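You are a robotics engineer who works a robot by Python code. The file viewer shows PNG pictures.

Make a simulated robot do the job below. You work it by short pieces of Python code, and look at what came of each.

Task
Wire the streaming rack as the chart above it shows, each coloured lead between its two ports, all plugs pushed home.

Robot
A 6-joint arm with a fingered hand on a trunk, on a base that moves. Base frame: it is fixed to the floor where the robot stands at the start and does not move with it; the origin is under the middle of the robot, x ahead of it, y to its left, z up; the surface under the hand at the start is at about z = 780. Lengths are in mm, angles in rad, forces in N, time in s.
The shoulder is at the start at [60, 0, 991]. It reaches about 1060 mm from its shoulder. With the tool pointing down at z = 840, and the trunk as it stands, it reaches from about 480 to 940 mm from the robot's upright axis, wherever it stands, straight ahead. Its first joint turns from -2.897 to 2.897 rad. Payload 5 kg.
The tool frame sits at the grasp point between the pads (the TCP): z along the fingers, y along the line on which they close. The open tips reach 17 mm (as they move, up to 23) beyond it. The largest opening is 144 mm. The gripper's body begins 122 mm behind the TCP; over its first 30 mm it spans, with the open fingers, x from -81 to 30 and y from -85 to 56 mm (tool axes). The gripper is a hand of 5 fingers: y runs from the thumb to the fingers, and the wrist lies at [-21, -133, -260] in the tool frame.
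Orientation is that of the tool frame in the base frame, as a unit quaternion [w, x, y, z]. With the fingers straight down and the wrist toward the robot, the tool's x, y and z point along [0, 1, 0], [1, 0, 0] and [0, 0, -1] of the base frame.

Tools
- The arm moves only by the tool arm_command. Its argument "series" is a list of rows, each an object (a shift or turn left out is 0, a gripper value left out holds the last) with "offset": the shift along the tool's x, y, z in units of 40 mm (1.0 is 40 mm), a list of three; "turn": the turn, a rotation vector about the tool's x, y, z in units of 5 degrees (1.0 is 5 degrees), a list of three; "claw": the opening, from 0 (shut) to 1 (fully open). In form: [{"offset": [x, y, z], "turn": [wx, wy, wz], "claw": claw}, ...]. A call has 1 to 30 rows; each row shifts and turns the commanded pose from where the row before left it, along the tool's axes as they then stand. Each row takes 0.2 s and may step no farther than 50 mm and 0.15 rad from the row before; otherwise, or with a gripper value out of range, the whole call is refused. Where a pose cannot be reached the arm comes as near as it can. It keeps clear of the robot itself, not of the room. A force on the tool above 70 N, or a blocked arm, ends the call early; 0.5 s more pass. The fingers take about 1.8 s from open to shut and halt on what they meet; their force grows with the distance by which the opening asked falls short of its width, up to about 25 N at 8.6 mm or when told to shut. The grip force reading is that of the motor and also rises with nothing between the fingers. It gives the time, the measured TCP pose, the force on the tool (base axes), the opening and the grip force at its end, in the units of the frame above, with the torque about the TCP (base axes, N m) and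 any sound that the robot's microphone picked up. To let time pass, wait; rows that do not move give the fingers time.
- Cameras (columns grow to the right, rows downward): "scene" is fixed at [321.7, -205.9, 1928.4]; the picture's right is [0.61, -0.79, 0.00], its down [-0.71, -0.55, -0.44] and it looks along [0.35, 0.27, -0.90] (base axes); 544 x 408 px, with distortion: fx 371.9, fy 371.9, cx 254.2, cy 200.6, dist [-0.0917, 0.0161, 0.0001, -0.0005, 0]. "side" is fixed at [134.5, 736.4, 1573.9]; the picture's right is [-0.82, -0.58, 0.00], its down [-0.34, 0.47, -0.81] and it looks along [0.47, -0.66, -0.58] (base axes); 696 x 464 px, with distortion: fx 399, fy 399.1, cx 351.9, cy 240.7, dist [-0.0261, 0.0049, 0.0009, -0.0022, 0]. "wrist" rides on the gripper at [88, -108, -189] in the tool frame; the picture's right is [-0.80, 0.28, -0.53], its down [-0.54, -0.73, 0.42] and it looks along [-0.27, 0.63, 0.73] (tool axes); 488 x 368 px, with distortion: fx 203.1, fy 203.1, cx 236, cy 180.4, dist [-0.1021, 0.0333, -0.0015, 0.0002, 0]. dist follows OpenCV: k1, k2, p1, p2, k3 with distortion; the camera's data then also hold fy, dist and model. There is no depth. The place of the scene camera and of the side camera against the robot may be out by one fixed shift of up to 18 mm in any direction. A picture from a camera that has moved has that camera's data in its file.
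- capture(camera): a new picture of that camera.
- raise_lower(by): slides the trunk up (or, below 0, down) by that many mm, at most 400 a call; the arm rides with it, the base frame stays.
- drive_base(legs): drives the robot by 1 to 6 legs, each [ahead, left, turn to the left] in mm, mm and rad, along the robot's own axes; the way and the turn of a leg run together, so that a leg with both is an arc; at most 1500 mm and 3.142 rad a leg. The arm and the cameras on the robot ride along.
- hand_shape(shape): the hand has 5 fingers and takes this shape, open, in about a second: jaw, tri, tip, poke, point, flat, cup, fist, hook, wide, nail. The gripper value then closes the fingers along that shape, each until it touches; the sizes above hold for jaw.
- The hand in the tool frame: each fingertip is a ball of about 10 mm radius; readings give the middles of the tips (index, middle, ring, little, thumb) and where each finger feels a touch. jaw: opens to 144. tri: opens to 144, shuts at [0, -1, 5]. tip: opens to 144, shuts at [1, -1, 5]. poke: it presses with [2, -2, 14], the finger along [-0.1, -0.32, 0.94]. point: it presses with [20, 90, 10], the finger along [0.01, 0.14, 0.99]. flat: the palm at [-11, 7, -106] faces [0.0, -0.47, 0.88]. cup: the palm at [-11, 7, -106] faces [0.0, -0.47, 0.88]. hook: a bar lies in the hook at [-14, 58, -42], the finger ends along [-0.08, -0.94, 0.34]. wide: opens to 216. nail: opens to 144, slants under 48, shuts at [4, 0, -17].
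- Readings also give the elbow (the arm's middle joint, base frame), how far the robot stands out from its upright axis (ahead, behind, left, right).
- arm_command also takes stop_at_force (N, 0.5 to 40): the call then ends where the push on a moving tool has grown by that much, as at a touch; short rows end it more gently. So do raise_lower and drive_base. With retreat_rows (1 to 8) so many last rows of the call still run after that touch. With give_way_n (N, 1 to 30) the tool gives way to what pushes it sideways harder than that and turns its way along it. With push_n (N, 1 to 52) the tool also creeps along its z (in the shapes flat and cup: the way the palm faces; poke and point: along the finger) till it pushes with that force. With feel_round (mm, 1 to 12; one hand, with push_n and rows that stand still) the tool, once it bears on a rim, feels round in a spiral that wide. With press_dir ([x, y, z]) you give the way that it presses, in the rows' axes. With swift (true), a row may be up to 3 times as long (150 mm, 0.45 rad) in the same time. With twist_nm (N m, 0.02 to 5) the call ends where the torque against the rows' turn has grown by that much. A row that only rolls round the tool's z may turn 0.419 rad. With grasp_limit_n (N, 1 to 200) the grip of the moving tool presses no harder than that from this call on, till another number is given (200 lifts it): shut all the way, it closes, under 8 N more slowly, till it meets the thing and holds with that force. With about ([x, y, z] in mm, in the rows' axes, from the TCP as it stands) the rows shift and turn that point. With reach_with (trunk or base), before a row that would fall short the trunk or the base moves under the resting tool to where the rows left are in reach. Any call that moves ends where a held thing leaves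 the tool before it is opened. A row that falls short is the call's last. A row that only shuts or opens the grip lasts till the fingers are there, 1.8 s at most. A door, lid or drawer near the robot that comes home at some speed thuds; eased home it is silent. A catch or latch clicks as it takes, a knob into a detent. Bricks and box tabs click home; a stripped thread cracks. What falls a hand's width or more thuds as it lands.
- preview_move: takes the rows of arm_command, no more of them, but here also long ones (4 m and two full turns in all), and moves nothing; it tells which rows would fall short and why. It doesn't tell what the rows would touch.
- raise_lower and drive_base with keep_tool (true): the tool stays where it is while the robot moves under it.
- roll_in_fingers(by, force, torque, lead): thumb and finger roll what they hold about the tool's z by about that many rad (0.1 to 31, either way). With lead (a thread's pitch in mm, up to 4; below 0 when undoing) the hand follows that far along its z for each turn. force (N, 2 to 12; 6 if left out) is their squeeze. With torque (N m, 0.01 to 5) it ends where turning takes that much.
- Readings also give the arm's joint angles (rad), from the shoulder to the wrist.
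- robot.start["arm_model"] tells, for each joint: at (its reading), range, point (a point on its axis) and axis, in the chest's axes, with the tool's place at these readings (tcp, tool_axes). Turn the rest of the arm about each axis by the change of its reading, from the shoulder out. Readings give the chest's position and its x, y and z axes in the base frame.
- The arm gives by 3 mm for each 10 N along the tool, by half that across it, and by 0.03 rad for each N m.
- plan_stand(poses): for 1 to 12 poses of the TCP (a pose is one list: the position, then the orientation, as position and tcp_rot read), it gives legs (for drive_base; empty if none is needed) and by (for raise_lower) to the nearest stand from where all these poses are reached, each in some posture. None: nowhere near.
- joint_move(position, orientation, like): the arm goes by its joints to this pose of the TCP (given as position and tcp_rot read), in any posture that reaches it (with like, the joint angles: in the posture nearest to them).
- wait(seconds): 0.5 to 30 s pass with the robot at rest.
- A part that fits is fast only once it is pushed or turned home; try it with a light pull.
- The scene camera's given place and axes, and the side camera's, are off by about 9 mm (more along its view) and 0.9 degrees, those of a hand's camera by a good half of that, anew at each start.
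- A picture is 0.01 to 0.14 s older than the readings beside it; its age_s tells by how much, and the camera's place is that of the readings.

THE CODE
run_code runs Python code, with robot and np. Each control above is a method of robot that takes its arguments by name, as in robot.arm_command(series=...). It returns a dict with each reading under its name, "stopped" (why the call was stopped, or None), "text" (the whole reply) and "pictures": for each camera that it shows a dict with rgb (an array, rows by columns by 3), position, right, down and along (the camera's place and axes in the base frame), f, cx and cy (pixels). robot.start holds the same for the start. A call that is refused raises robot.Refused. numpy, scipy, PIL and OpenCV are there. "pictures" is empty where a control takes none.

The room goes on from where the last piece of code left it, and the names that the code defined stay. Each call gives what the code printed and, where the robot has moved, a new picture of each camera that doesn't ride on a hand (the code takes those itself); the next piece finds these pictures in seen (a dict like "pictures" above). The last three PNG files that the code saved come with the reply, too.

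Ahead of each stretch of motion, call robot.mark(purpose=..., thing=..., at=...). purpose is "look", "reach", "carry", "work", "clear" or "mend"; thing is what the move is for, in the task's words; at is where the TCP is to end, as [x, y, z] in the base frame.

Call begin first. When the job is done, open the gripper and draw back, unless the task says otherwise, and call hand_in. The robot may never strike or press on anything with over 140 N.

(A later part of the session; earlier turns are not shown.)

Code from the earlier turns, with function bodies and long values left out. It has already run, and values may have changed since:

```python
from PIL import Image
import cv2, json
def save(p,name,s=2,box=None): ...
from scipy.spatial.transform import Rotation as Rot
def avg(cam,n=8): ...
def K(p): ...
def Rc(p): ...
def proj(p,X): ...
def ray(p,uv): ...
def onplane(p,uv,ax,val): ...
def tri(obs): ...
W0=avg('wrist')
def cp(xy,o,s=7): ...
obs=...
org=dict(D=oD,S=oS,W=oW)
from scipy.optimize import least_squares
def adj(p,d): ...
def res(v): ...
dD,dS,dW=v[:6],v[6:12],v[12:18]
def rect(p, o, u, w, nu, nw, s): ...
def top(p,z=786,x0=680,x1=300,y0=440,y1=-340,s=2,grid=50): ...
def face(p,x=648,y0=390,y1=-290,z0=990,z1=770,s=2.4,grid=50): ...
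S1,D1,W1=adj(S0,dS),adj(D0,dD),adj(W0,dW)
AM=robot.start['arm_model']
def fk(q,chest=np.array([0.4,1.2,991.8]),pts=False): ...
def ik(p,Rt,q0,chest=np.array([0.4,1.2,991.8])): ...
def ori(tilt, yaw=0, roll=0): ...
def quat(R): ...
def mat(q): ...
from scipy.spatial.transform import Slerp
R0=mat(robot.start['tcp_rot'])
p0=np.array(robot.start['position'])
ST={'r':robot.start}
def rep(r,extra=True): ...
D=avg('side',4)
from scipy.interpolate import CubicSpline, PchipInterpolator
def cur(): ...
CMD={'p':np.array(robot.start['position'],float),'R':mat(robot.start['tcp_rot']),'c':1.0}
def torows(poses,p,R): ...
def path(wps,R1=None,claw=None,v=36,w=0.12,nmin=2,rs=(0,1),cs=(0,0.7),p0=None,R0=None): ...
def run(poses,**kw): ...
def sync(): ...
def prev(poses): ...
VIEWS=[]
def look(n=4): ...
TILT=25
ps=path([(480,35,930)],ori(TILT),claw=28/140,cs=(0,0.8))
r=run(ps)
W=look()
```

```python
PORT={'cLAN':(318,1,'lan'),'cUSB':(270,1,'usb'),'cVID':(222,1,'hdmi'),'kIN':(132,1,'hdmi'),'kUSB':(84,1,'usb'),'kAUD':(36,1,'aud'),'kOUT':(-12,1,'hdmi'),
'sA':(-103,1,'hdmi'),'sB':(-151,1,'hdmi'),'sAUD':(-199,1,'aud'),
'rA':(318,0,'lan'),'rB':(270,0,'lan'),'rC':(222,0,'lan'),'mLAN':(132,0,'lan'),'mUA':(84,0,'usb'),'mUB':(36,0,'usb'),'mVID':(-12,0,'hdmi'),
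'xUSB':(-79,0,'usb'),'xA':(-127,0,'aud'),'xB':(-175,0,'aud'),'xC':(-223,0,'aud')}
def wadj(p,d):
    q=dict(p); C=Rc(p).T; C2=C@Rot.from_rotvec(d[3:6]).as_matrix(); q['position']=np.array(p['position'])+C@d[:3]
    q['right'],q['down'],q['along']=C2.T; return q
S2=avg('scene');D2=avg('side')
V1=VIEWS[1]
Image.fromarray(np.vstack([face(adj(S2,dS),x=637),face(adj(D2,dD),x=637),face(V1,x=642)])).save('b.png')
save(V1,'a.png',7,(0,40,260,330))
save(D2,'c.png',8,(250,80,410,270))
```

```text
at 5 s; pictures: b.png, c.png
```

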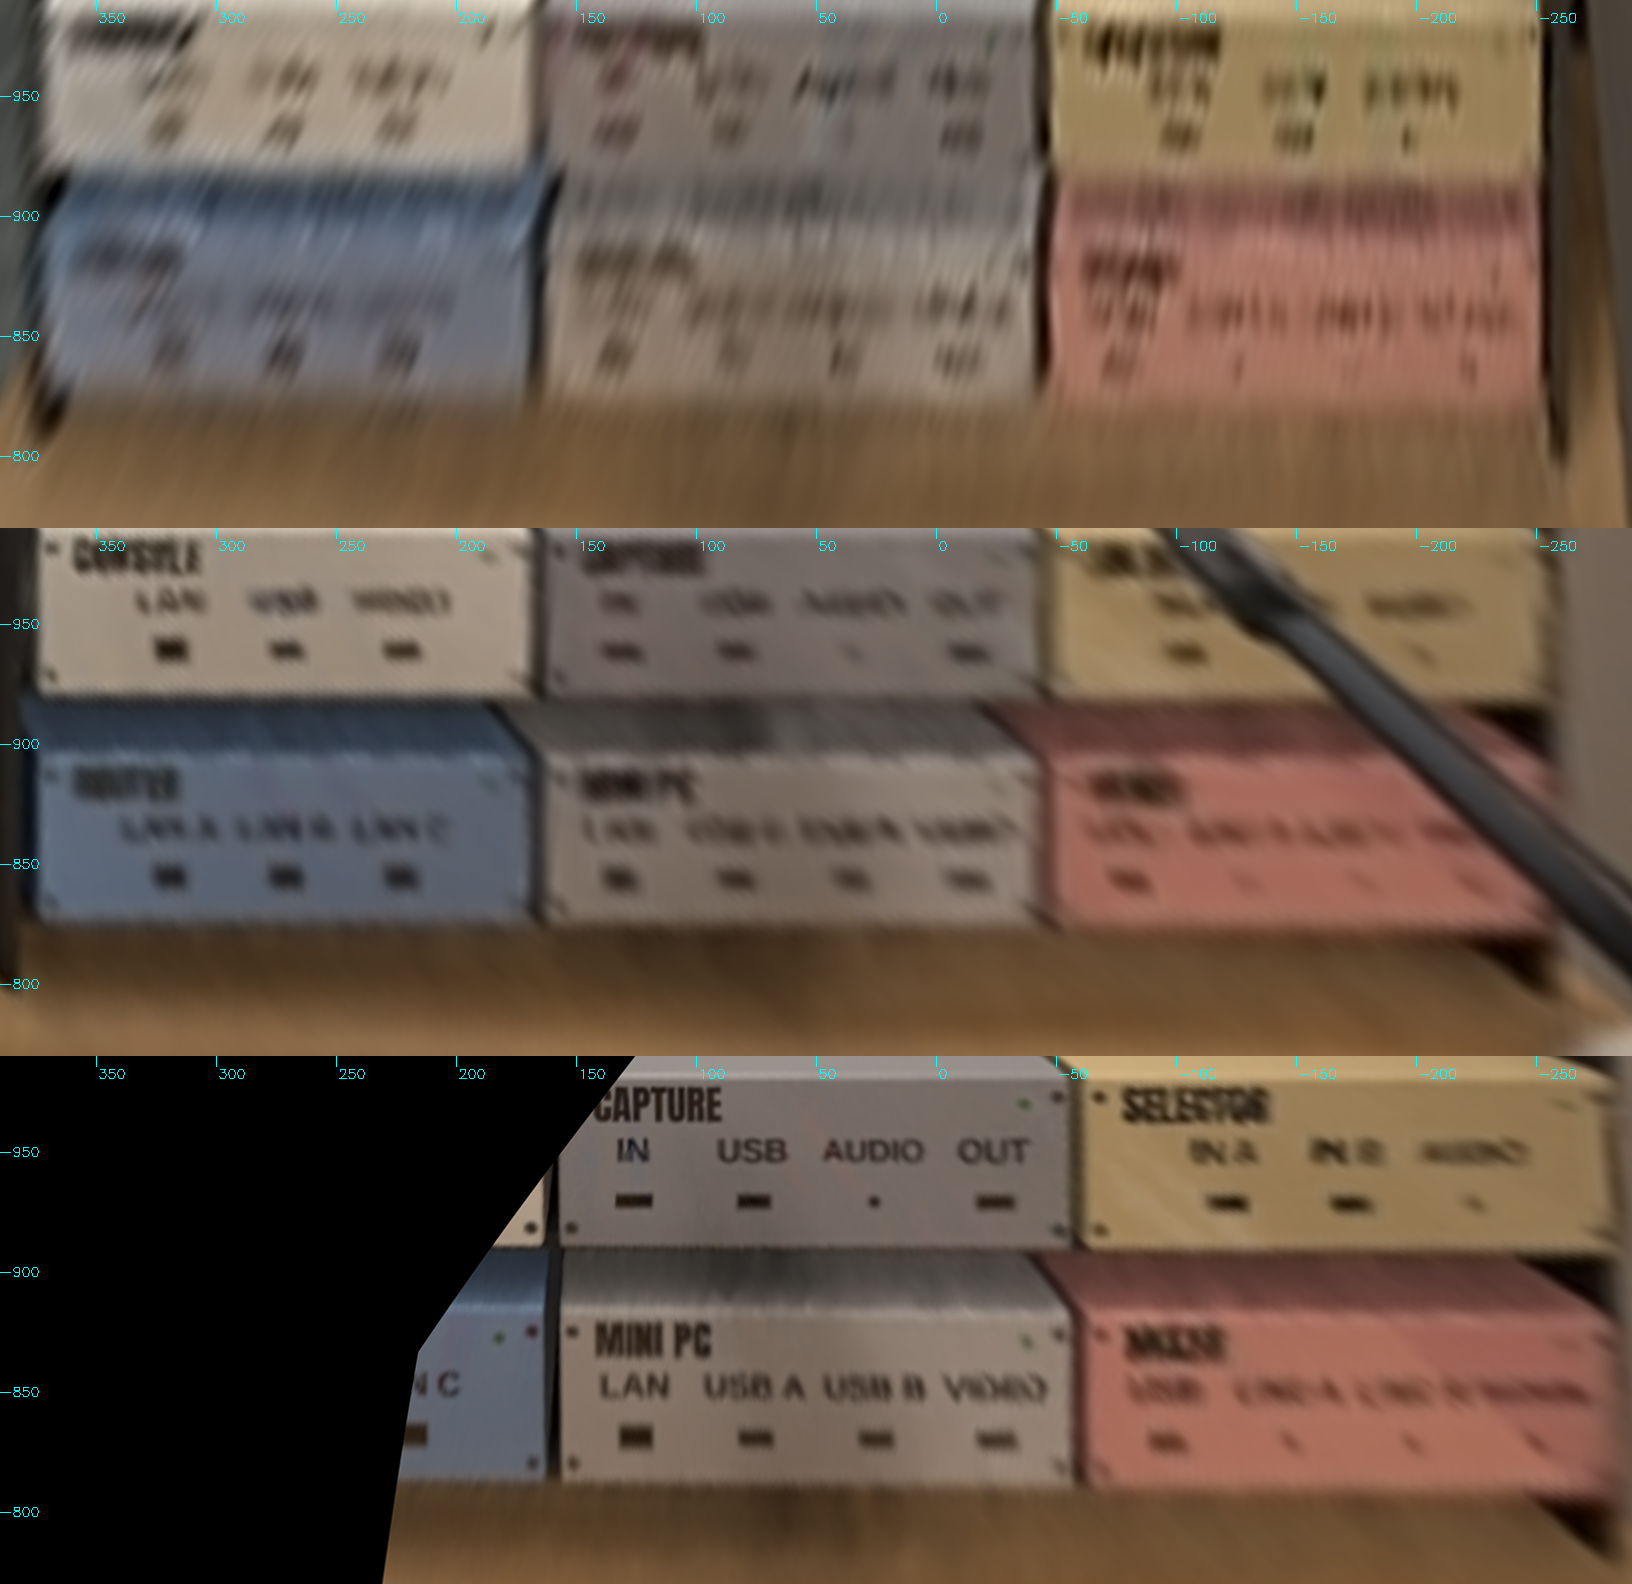

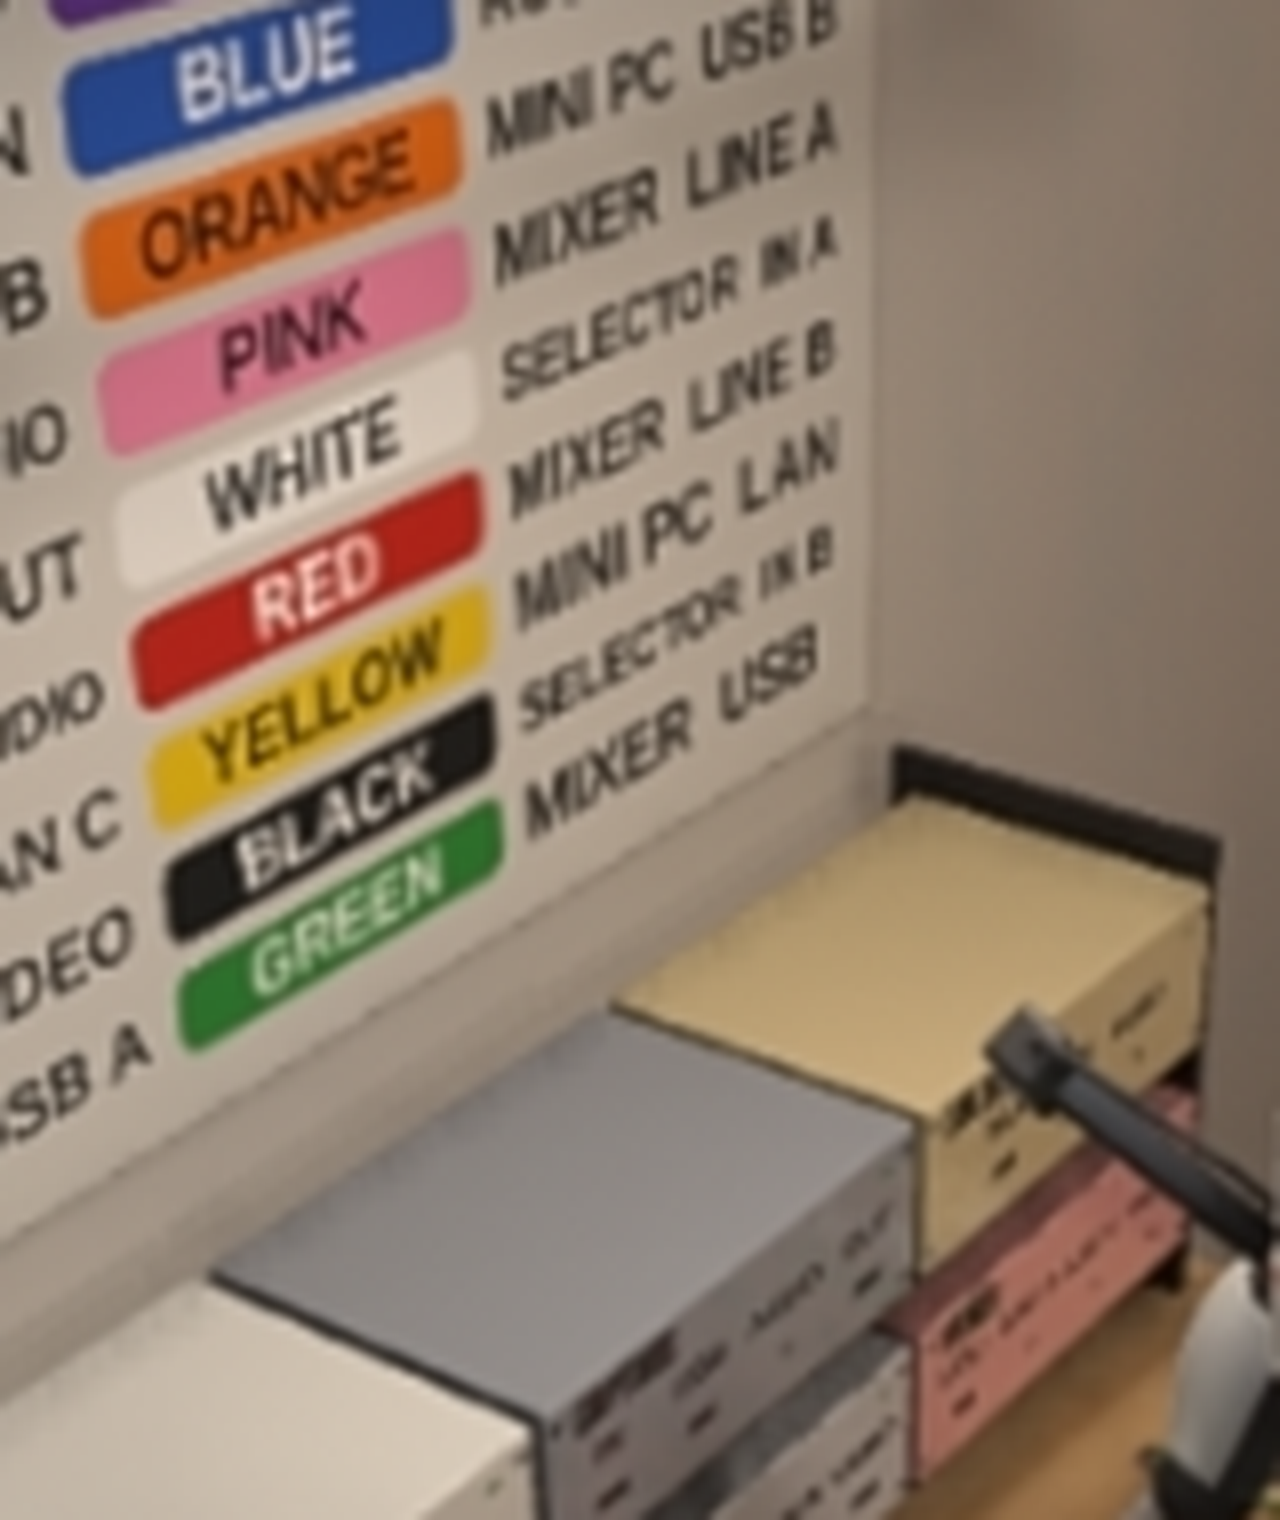

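```python
from scipy import ndimage as ndi
# rack features: (column, dy in port pitches or screw, row, kind)
FEAT={}
for col,row,ns in [(0,1,['cLAN','cUSB','cVID']),(1,1,['kIN','kUSB','kAUD','kOUT']),(2,1,['sA','sB','sAUD']),(0,0,['rA','rB','rC']),(1,0,['mLAN','mUA','mUB','mVID']),(2,0,['xUSB','xA','xB','xC'])]:
    for i,n in enumerate(ns): FEAT[n]=(col,row,(len(ns)-1)/2-i,0,0,PORT[n][2])
    for sy in(-1,1):
        for sz in(-1,1): FEAT[f's{col}{row}{sy}{sz}']=(col,row,0,sy,sz,'screw')
SZ={'lan':(13,9),'usb':(13,5.5),'hdmi':(15,5.5),'aud':(4,4),'screw':(4,4)}
# m: x0,yaw,yc,colpitch,portpitch,zlow,zup,screw dy,screw dz up,screw dz down
def fpos(m,n):
    col,row,k,sy,sz,kind=FEAT[n]
    dy=(1-col)*m[3]+k*m[4]+sy*m[7]; z=(m[6] if row else m[5])+(m[8] if sz>0 else -m[9] if sz<0 else 0)
    return np.array([m[0]-dy*np.sin(m[1]),m[2]+dy*np.cos(m[1]),z])
def blob(p,X,kind,search=5):
    w,h=SZ[kind]; s=4
    uv=proj(p,[X,X+[0,1,0],X+[0,0,1]])
    if (X-p['position'])@p['along']<30 or not(6<uv[0,0]<p['rgb'].shape[1]-6 and 6<uv[0,1]<p['rgb'].shape[0]-6): return None
    c=(X-p['position'])@Rc(p).T
    if np.hypot(c[0],c[1])/c[2]>1.7: return None
    g=(p['f32'] if 'f32' in p else p['rgb'].astype(np.float32)).mean(2)
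    J=(uv[1:]-uv[0]).T; Ji=np.linalg.inv(J)
    if abs(np.linalg.det(J))*w*h<(1.2 if kind!='screw' else 3): return None
    c0=uv[0]; R=int(np.ceil(np.abs(J)@np.array([w/2+search+4,h/2+search+4])).max() if False else np.ceil((np.abs(J)@np.array([w/2+search+4,h/2+search+4])).max()))+3
    x0,y0=int(c0[0])-R,int(c0[1])-R
    xs,ys=np.meshgrid(np.arange(x0,x0+2*R+2),np.arange(y0,y0+2*R+2)); ok=(xs>=0)&(ys>=0)&(xs<g.shape[1])&(ys<g.shape[0]); xs,ys=xs[ok],ys[ok]; G=g[ys,xs]
    P=onplane(p,np.c_[xs,ys],0,X[0])[:,1:]-X[1:]
    blur=np.linalg.norm(Ji,axis=1)*0.75
    from scipy.special import erf
    def tm(c,b=1): 
        d=P-c; f=lambda t,a,s_:.5*(erf((t+a/2)/s_/1.414)-erf((t-a/2)/s_/1.414))
        return f(d[:,0],w,blur[0]*b)*f(d[:,1],h,blur[1]*b)
    def win(c):
        d=np.abs(P-c); m_=1.5 if kind=='screw' else 3
        return (d[:,0]<w/2+m_+1.5*blur[0])&(d[:,1]<h/2+min(m_+1.5*blur[1],8))
    best=None
    for a in np.arange(-search,search+.1,1.):
        for b in np.arange(-search,search+.1,1.):
            c=np.array([a,b]); k=win(c)
            if k.sum()<7: continue
            t=tm(c)[k]; cc=-np.corrcoef(t,G[k])[0,1]
            if best is None or cc>best[0]: best=(cc,c)
    if best is None: return None
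    c=best[1]; k=win(c)
    def f(v):
        t=tm(v[:2],abs(v[2]))[k]; A=np.c_[t,np.ones(k.sum())]; return A@np.linalg.lstsq(A,G[k],rcond=None)[0]-G[k]
    so=least_squares(f,[c[0],c[1],1],bounds=([-20,-20,.5],[20,20,2])); cc=-np.corrcoef(tm(so.x[:2],so.x[2])[k],G[k])[0,1]
    if cc<.88 or np.abs(so.x[:2]).max()>search+1: return None
    return proj(p,X+[0,so.x[0],so.x[1]])[0],cc,so.x[:2]
OBS=[] # (camkey, feat, uv)
def detect(key,p,m,search=4):
    global OBS
    OBS=[o for o in OBS if o[0]!=key]; out=[]
    for n in FEAT:
        if key in('S','D') and FEAT[n][5]=='screw': continue
        b=blob(p,fpos(m,n),FEAT[n][5],search)
        if b: OBS.append((key,n,b[0])); out.append(f'{n}:{b[2][0]:.1f},{b[2][1]:.1f}')
    print(key,' '.join(out))
m0=np.array([637,0,60,210.5,48,843,938,97,41,11.])
detect('D',adj(D2,dD),m0); detect('S',adj(S2,dS),m0); detect(0,adj(W0,dW),m0)
detect(1,V1,np.array([642,0,50.5,219,50.3,830,929,101,43,11.]),5)
```

```text
D cLAN:0.1,1.3 cUSB:0.0,0.9 cVID:0.0,0.8 kIN:-1.3,0.2 kUSB:-0.7,0.4 kOUT:-1.5,-0.4 sA:-2.1,-0.2 rA:0.5,1.6 rB:0.2,1.5 rC:0.3,1.3 mLAN:-0.5,0.4 mUA:-1.2,0.4 mUB:-0.2,0.5 mVID:-1.2,0.0 xUSB:-2.3,-0.1
S cLAN:1.5,-1.4 cUSB:0.3,-2.1 cVID:1.9,-0.7 kIN:0.7,-3.2 kUSB:1.8,-2.8 sA:0.7,-4.8 rA:-0.0,0.8 rB:1.0,-1.5 rC:1.0,-0.1 mLAN:1.2,-1.0 mUA:-0.3,0.4 mUB:2.8,-3.4 mVID:2.6,-3.7
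0 cLAN:-0.5,1.0 cUSB:-0.2,0.1 cVID:0.2,0.1 kIN:-0.3,-0.8 kUSB:-0.2,-1.5 rA:-0.3,2.7 rB:0.2,1.9 rC:0.5,1.3 mLAN:0.4,0.7 mUA:0.9,-0.1 mUB:0.3,-0.5
1 s01-1-1:0.2,0.2 kIN:-0.2,0.6 kUSB:0.2,0.3 kAUD:0.3,0.1 kOUT:0.1,-0.1 s111-1:0.4,0.2 sA:-4.0,-0.3 sB:-4.2,-0.8 sAUD:-5.6,-0.7 s2111:-0.5,0.8 s00-1-1:-0.6,1.2 s00-11:-0.3,2.2 mLAN:-1.0,1.2 mUA:-0.7,0.6 mUB:-0.3,0.1 mVID:-0.4,-0.3 s101-1:-0.4,1.0 s1011:0.1,2.0 xUSB:-3.3,-1.2 xA:-4.5,-1.1
at 5 s; pictures: none, as the robot has not moved
```

```python
CAL={'m':np.array([645,0,55,215,49,835,932,99,42,11.]),'W':np.zeros(6),'D':dD.copy(),'S':dS.copy(),'V':{}}
EXTRA={}  # free points: name -> list of (key,uv)
for k,vv in obs.items():
    if k in('y1','y2','r1','r2','b1','b2','k1','k2','consBackR','consBackL','consTR'):
        EXTRA[k]=[({'W':0}.get(c,c),cp(xy,org[c])) for c,xy in vv.items()]
for k,xy in dict(r2=(371,1011),b1=(533,1004),b2=(568,919),k1=(495,796),k2=(528,733)).items(): EXTRA[k].append((1,cp(xy,(0,0),3)))
TIPOBS=[]; PRI=[]
def cam(key,c=None):
    c=c or CAL
    if key=='D': return adj(D2,c['D'])
    if key=='S': return adj(S2,c['S'])
    p=wadj(VIEWS[key],c['W'])
    if key in c['V']: p=adj(p,c['V'][key])
    return p
def ba(verbose=True):
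    keys=sorted({o[0] for o in OBS if o[0] not in('D','S')}|{o[0] for v in EXTRA.values() for o in v if o[0] not in('D','S')})
    en=list(EXTRA); X0=np.array([tri([(cam(k),uv) for k,uv in EXTRA[n]])[0] for n in en])
    allk=['D','S']+keys
    grp={k:[o for o in OBS if o[0]==k] for k in allk}
    def unp(v): return {'m':v[:10],'W':v[10:16],'D':v[16:22],'S':v[22:28],'V':{k:v[28+6*i:34+6*i] for i,k in enumerate(keys)}},v[28+6*len(keys):].reshape(-1,3)
    def f(v,show=False):
        c,X=unp(v); cs={k:cam(k,c) for k in allk}; r=[]; FP={n:fpos(c['m'],n) for n in FEAT}
        for k in allk:
            if not grp[k]: continue
            e=proj(cs[k],[FP[o[1]] for o in grp[k]])-np.array([o[2] for o in grp[k]]); r.append(e.ravel()/.15)
            if show: print(k,len(e),'rms %.2f max %.2f'%(np.sqrt((e**2).mean()),np.abs(e).max()),c['V'].get(k,np.zeros(6))*[1,1,1,57,57,57])
        for n,x in zip(en,X):
            for k,uv in EXTRA[n]: r.append((proj(cs[k],x)[0]-uv)/.4)
        for k,Xt,uv,sg in TIPOBS: r.append((proj(wadj(VIEWS[k],c['W']),Xt)[0]-uv)/sg)
        for fn in PRI: r.append(np.atleast_1d(fn(c,dict(zip(en,X)))))
        r+= [c['W']/[3.5,3.5,3.5,.006,.006,.006],c['D']/[12,12,12,.012,.012,.012],c['S']/[12,12,12,.012,.012,.012]]
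        for k in keys: r.append(c['V'][k]/[.3,.3,.3,.0007,.0007,.0007])
        return np.concatenate(r)
    v0=np.r_[CAL['m'],CAL['W'],CAL['D'],CAL['S'],np.concatenate([CAL['V'].get(k,np.zeros(6)) for k in keys]),X0.ravel()]
    so=least_squares(f,v0,loss='soft_l1',x_scale='jac',max_nfev=60); c,X=unp(so.x); CAL.update(c)
    sd=np.sqrt(np.diag(np.linalg.inv(so.jac.T@so.jac)))
    if verbose:
        f(so.x,True)
        print('m',c['m'],'yaw',np.degrees(c['m'][1]),'\nsd',sd[:10]); print('W',c['W']*[1,1,1,57,57,57],sd[10:16]*[1,1,1,57,57,57]); print('D',c['D']*[1,1,1,57,57,57],'S',c['S']*[1,1,1,57,57,57])
        print({n:x.round(1).tolist() for n,x in zip(en,X)})
ba()
detect('D',cam('D'),CAL['m']);detect('S',cam('S'),CAL['m']);detect(0,cam(0),CAL['m'],3);detect(1,cam(1),CAL['m'],3)
ba()
def zoom(p,box,s):
    x0,y0,x1,y1=box
    M=np.array([[s,0,(0.5-x0)*s-.5],[0,s,(0.5-y0)*s-.5]],float)
    return cv2.warpAffine(p['rgb'],M,(int((x1-x0)*s),int((y1-y0)*s)),flags=cv2.INTER_CUBIC),(lambda uv:(np.atleast_2d(uv)-[x0,y0]+.5)*s-.5)
def poly(im,pts,col,closed=True): cv2.polylines(im,[np.round(np.array(pts)*16).astype(np.int32)],closed,col,1,cv2.LINE_AA,4)
def ball(p,X,r):
    d=X-p['position']; d/=np.linalg.norm(d); a=np.cross(d,[0,0,1.]);a/=np.linalg.norm(a);b=np.cross(d,a); t=np.linspace(0,6.283,40)
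    return proj(p,X+r*(np.outer(np.cos(t),a)+np.outer(np.sin(t),b)))
p=cam(1); im,T=zoom(p,(195,160,295,290),10); im=(255*(im/255.)**.6).astype(np.uint8)
for i in(0,4): poly(im,T(ball(p,p['tcp']+p['R']@p['tips'][i],10)),(0,255,0))
Image.fromarray(im).save('a.png')
```

```text
D 15 rms 0.06 max 0.13 [0. 0. 0. 0. 0. 0.]
S 13 rms 0.16 max 0.38 [0. 0. 0. 0. 0. 0.]
0 11 rms 0.05 max 0.15 [ 0.01 -0.02  0.01  0.01  0.   -0.01]
1 20 rms 0.09 max 0.31 [ 0.    0.01 -0.    0.    0.01  0.01]
m [633.27  -0.01  56.97 210.5   47.83 841.49 936.29  97.16  41.86  11.14] yaw -0.3434523784807409 
sd [1.14 0.   1.27 0.68 0.16 3.49 3.37 0.32 0.27 0.19]
W [ 2.12  1.41  0.29 -0.41 -0.27 -0.13] [1.15 1.36 3.01 0.08 0.15 0.21]
D [-1.09  6.99 -2.91 -0.33 -0.15 -0.86] S [-10.97   8.2    0.71  -0.07   0.13   0.29]
{'y1': [534.9, 298.3, 793.9], 'y2': [535.5, 261.6, 794.7], 'r1': [571.8, 218.0, 793.3], 'r2': [571.5, 181.1, 793.3], 'b1': [505.2, 156.1, 794.6], 'b2': [503.9, 119.0, 794.9], 'k1': [563.9, 77.5, 793.3], 'k2': [563.6, 40.3, 793.4], 'consTR': [635.2, 164.5, 985.3], 'consBackR': [769.6, 164.8, 987.2], 'consBackL': [774.9, 367.3, 985.1]}
D cLAN:0.0,0.2 cUSB:-0.0,0.0 cVID:0.0,0.1 kIN:-0.4,-0.2 kUSB:0.4,0.2 kOUT:-0.1,-0.1 sA:0.6,0.4 rA:0.1,-0.1 rB:-0.1,-0.0 rC:-0.0,0.1 mLAN:0.1,-0.4 mUA:-0.5,-0.2 mUB:0.6,0.2 mVID:-0.2,-0.1 xUSB:-0.2,0.1
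S cLAN:0.7,-0.3 cUSB:-0.8,-0.6 cVID:0.5,1.2 kIN:-0.5,-0.5 kUSB:0.3,0.3 kOUT:-0.6,-1.4 sA:-0.6,-0.2 sB:-0.6,-0.2 rA:-0.3,0.4 rB:0.2,-1.6 rC:-0.1,0.3 mLAN:0.2,0.3 mUA:-1.5,1.7 mUB:1.0,-0.8 mVID:0.9,-1.1 xUSB:0.8,-2.0
0 cLAN:-0.0,0.0 cUSB:-0.1,-0.4 cVID:0.1,0.0 kIN:0.1,0.0 kUSB:0.0,-0.2 rA:-0.0,0.3 rB:0.0,-0.1 rC:-0.0,-0.1 mLAN:0.2,0.3 mUA:0.5,-0.0 mUB:-0.2,0.1
1 s01-1-1:-0.0,-0.0 kIN:0.0,-0.0 kUSB:-0.0,-0.1 kAUD:-0.1,-0.0 kOUT:-0.2,-0.0 s111-1:-0.1,0.0 sA:-0.7,0.1 sB:-0.0,-0.1 sAUD:-0.0,0.2 s2111:0.4,0.1 s00-1-1:0.1,0.1 s00-11:-0.1,0.1 mLAN:0.0,-0.1 mUA:-0.2,-0.1 mUB:0.1,-0.1 mVID:0.1,-0.1 s1011:-0.0,0.1 xUSB:0.3,-0.2 xA:-0.1,0.4
D 15 rms 0.06 max 0.13 [0. 0. 0. 0. 0. 0.]
S 16 rms 0.16 max 0.38 [0. 0. 0. 0. 0. 0.]
0 11 rms 0.05 max 0.15 [ 0.   -0.02  0.    0.    0.   -0.01]
1 19 rms 0.09 max 0.31 [ 0.    0.01 -0.    0.    0.    0.01]
m [633.26  -0.01  57.   210.48  47.84 841.49 936.25  97.15  41.86  11.12] yaw -0.3311856491638661 
sd [1.14 0.   1.28 0.68 0.16 3.5  3.38 0.32 0.27 0.2 ]
W [ 2.05  1.52  0.32 -0.4  -0.27 -0.14] [1.15 1.37 3.02 0.08 0.16 0.21]
D [-1.25  6.9  -3.12 -0.33 -0.16 -0.85] S [-11.18  11.03   1.48  -0.21   0.12   0.28]
{'y1': [535.0, 298.2, 793.7], 'y2': [535.6, 261.6, 794.6], 'r1': [571.8, 217.9, 793.2], 'r2': [571.5, 181.1, 793.2], 'b1': [505.2, 156.1, 794.5], 'b2': [503.9, 119.0, 794.8], 'k1': [564.0, 77.5, 793.2], 'k2': [563.7, 40.3, 793.4], 'consTR': [635.1, 164.7, 985.5], 'consBackR': [769.3, 165.0, 987.4], 'consBackL': [774.7, 367.3, 985.2]}
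at 5 s; pictures: a.png
```

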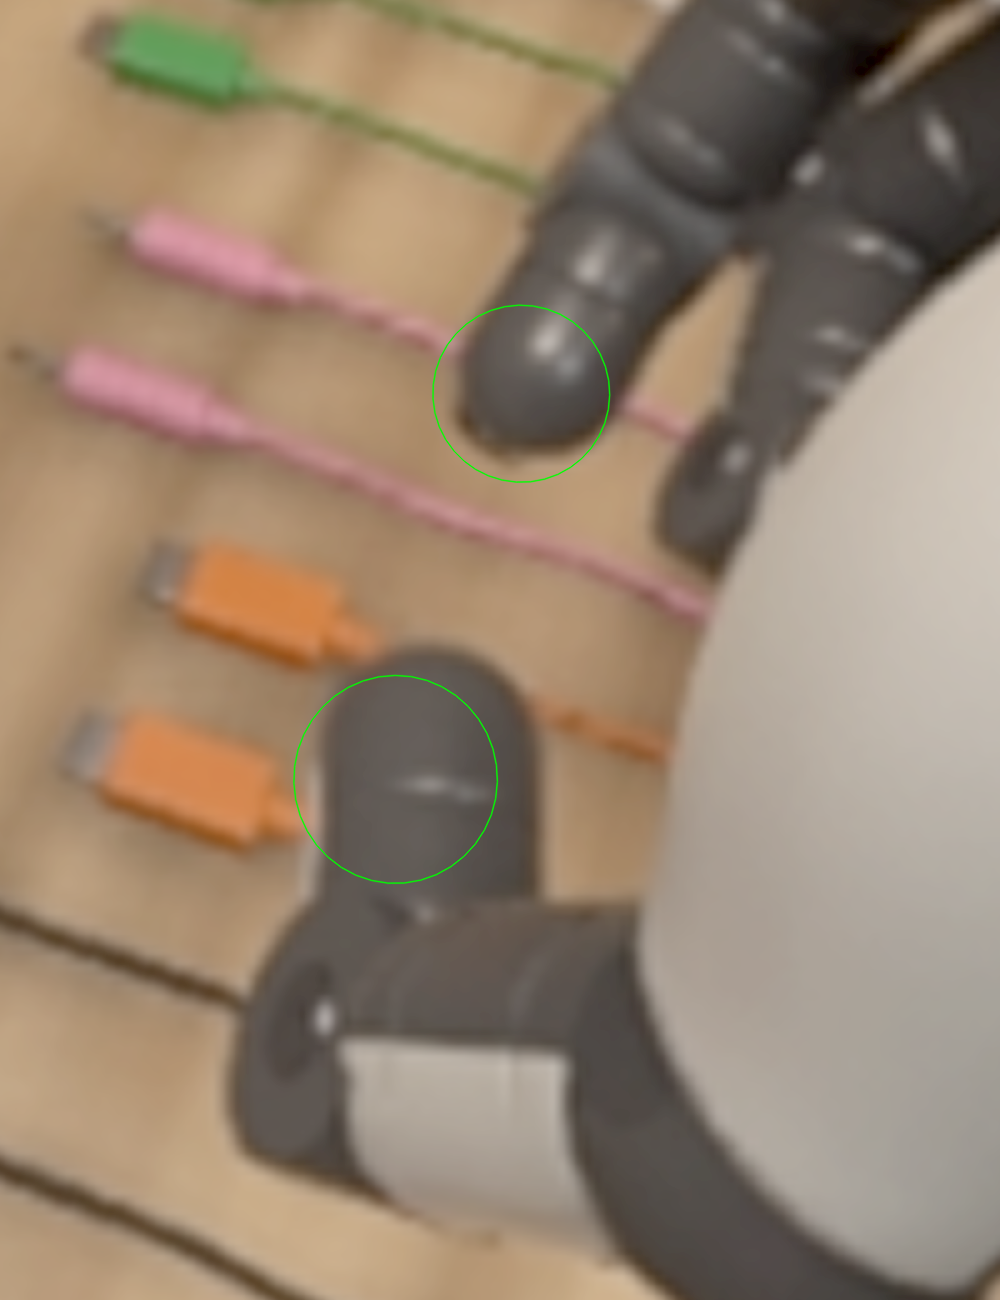

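```python
p=VIEWS[1]
TIPOBS[:]=[(1,p['tcp']+p['R']@p['tips'][0],cp((541,372),(195,160),10),.7),(1,p['tcp']+p['R']@p['tips'][4],cp((432,755),(195,160),10),.7)]
ba()
p=cam(1); im,T=zoom(p,(195,160,295,290),10); im=(255*(im/255.)**.6).astype(np.uint8)
for i in(0,4): poly(im,T(ball(p,p['tcp']+p['R']@p['tips'][i],10)),(0,255,0))
Image.fromarray(im).save('a.png')
im,T=zoom(p,(95,200,245,360),10); Image.fromarray(im).save('b.png')
Image.fromarray(np.vstack([top(p,z=790,x0=620,x1=470,y0=240,y1=-220,s=3.5,grid=20),top(cam('S'),z=790,x0=620,x1=470,y0=240,y1=-220,s=3.5,grid=20),top(cam(0),z=790,x0=620,x1=470,y0=240,y1=-220,s=3.5,grid=20)])).save('c.png')
```

```text
D 15 rms 0.06 max 0.13 [0. 0. 0. 0. 0. 0.]
S 16 rms 0.16 max 0.38 [0. 0. 0. 0. 0. 0.]
0 11 rms 0.05 max 0.16 [ 0.08  0.04  0.02  0.01 -0.01  0.  ]
1 19 rms 0.10 max 0.31 [-0.07 -0.05 -0.01  0.    0.01  0.01]
m [634.71  -0.01  55.76 210.43  47.83 834.54 929.26  97.14  41.84  11.12] yaw -0.3271279189927107 
sd [0.92 0.   1.25 0.67 0.16 2.32 2.15 0.31 0.27 0.2 ]
W [-0.15  4.55  6.65 -0.38 -0.27 -0.13] [0.75 0.74 1.93 0.08 0.15 0.2 ]
D [  0.17   5.44 -10.23  -0.33  -0.17  -0.85] S [-9.76 10.08 -5.52 -0.23  0.12  0.28]
{'y1': [536.4, 297.0, 786.8], 'y2': [537.0, 260.3, 787.6], 'r1': [573.3, 216.7, 786.2], 'r2': [573.0, 179.8, 786.2], 'b1': [506.7, 154.8, 787.5], 'b2': [505.4, 117.8, 787.8], 'k1': [565.4, 76.3, 786.3], 'k2': [565.2, 39.1, 786.4], 'consTR': [636.5, 163.4, 978.6], 'consBackR': [770.7, 163.7, 980.5], 'consBackL': [776.1, 366.0, 978.3]}
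at 5 s; pictures: a.png, b.png, c.png
```

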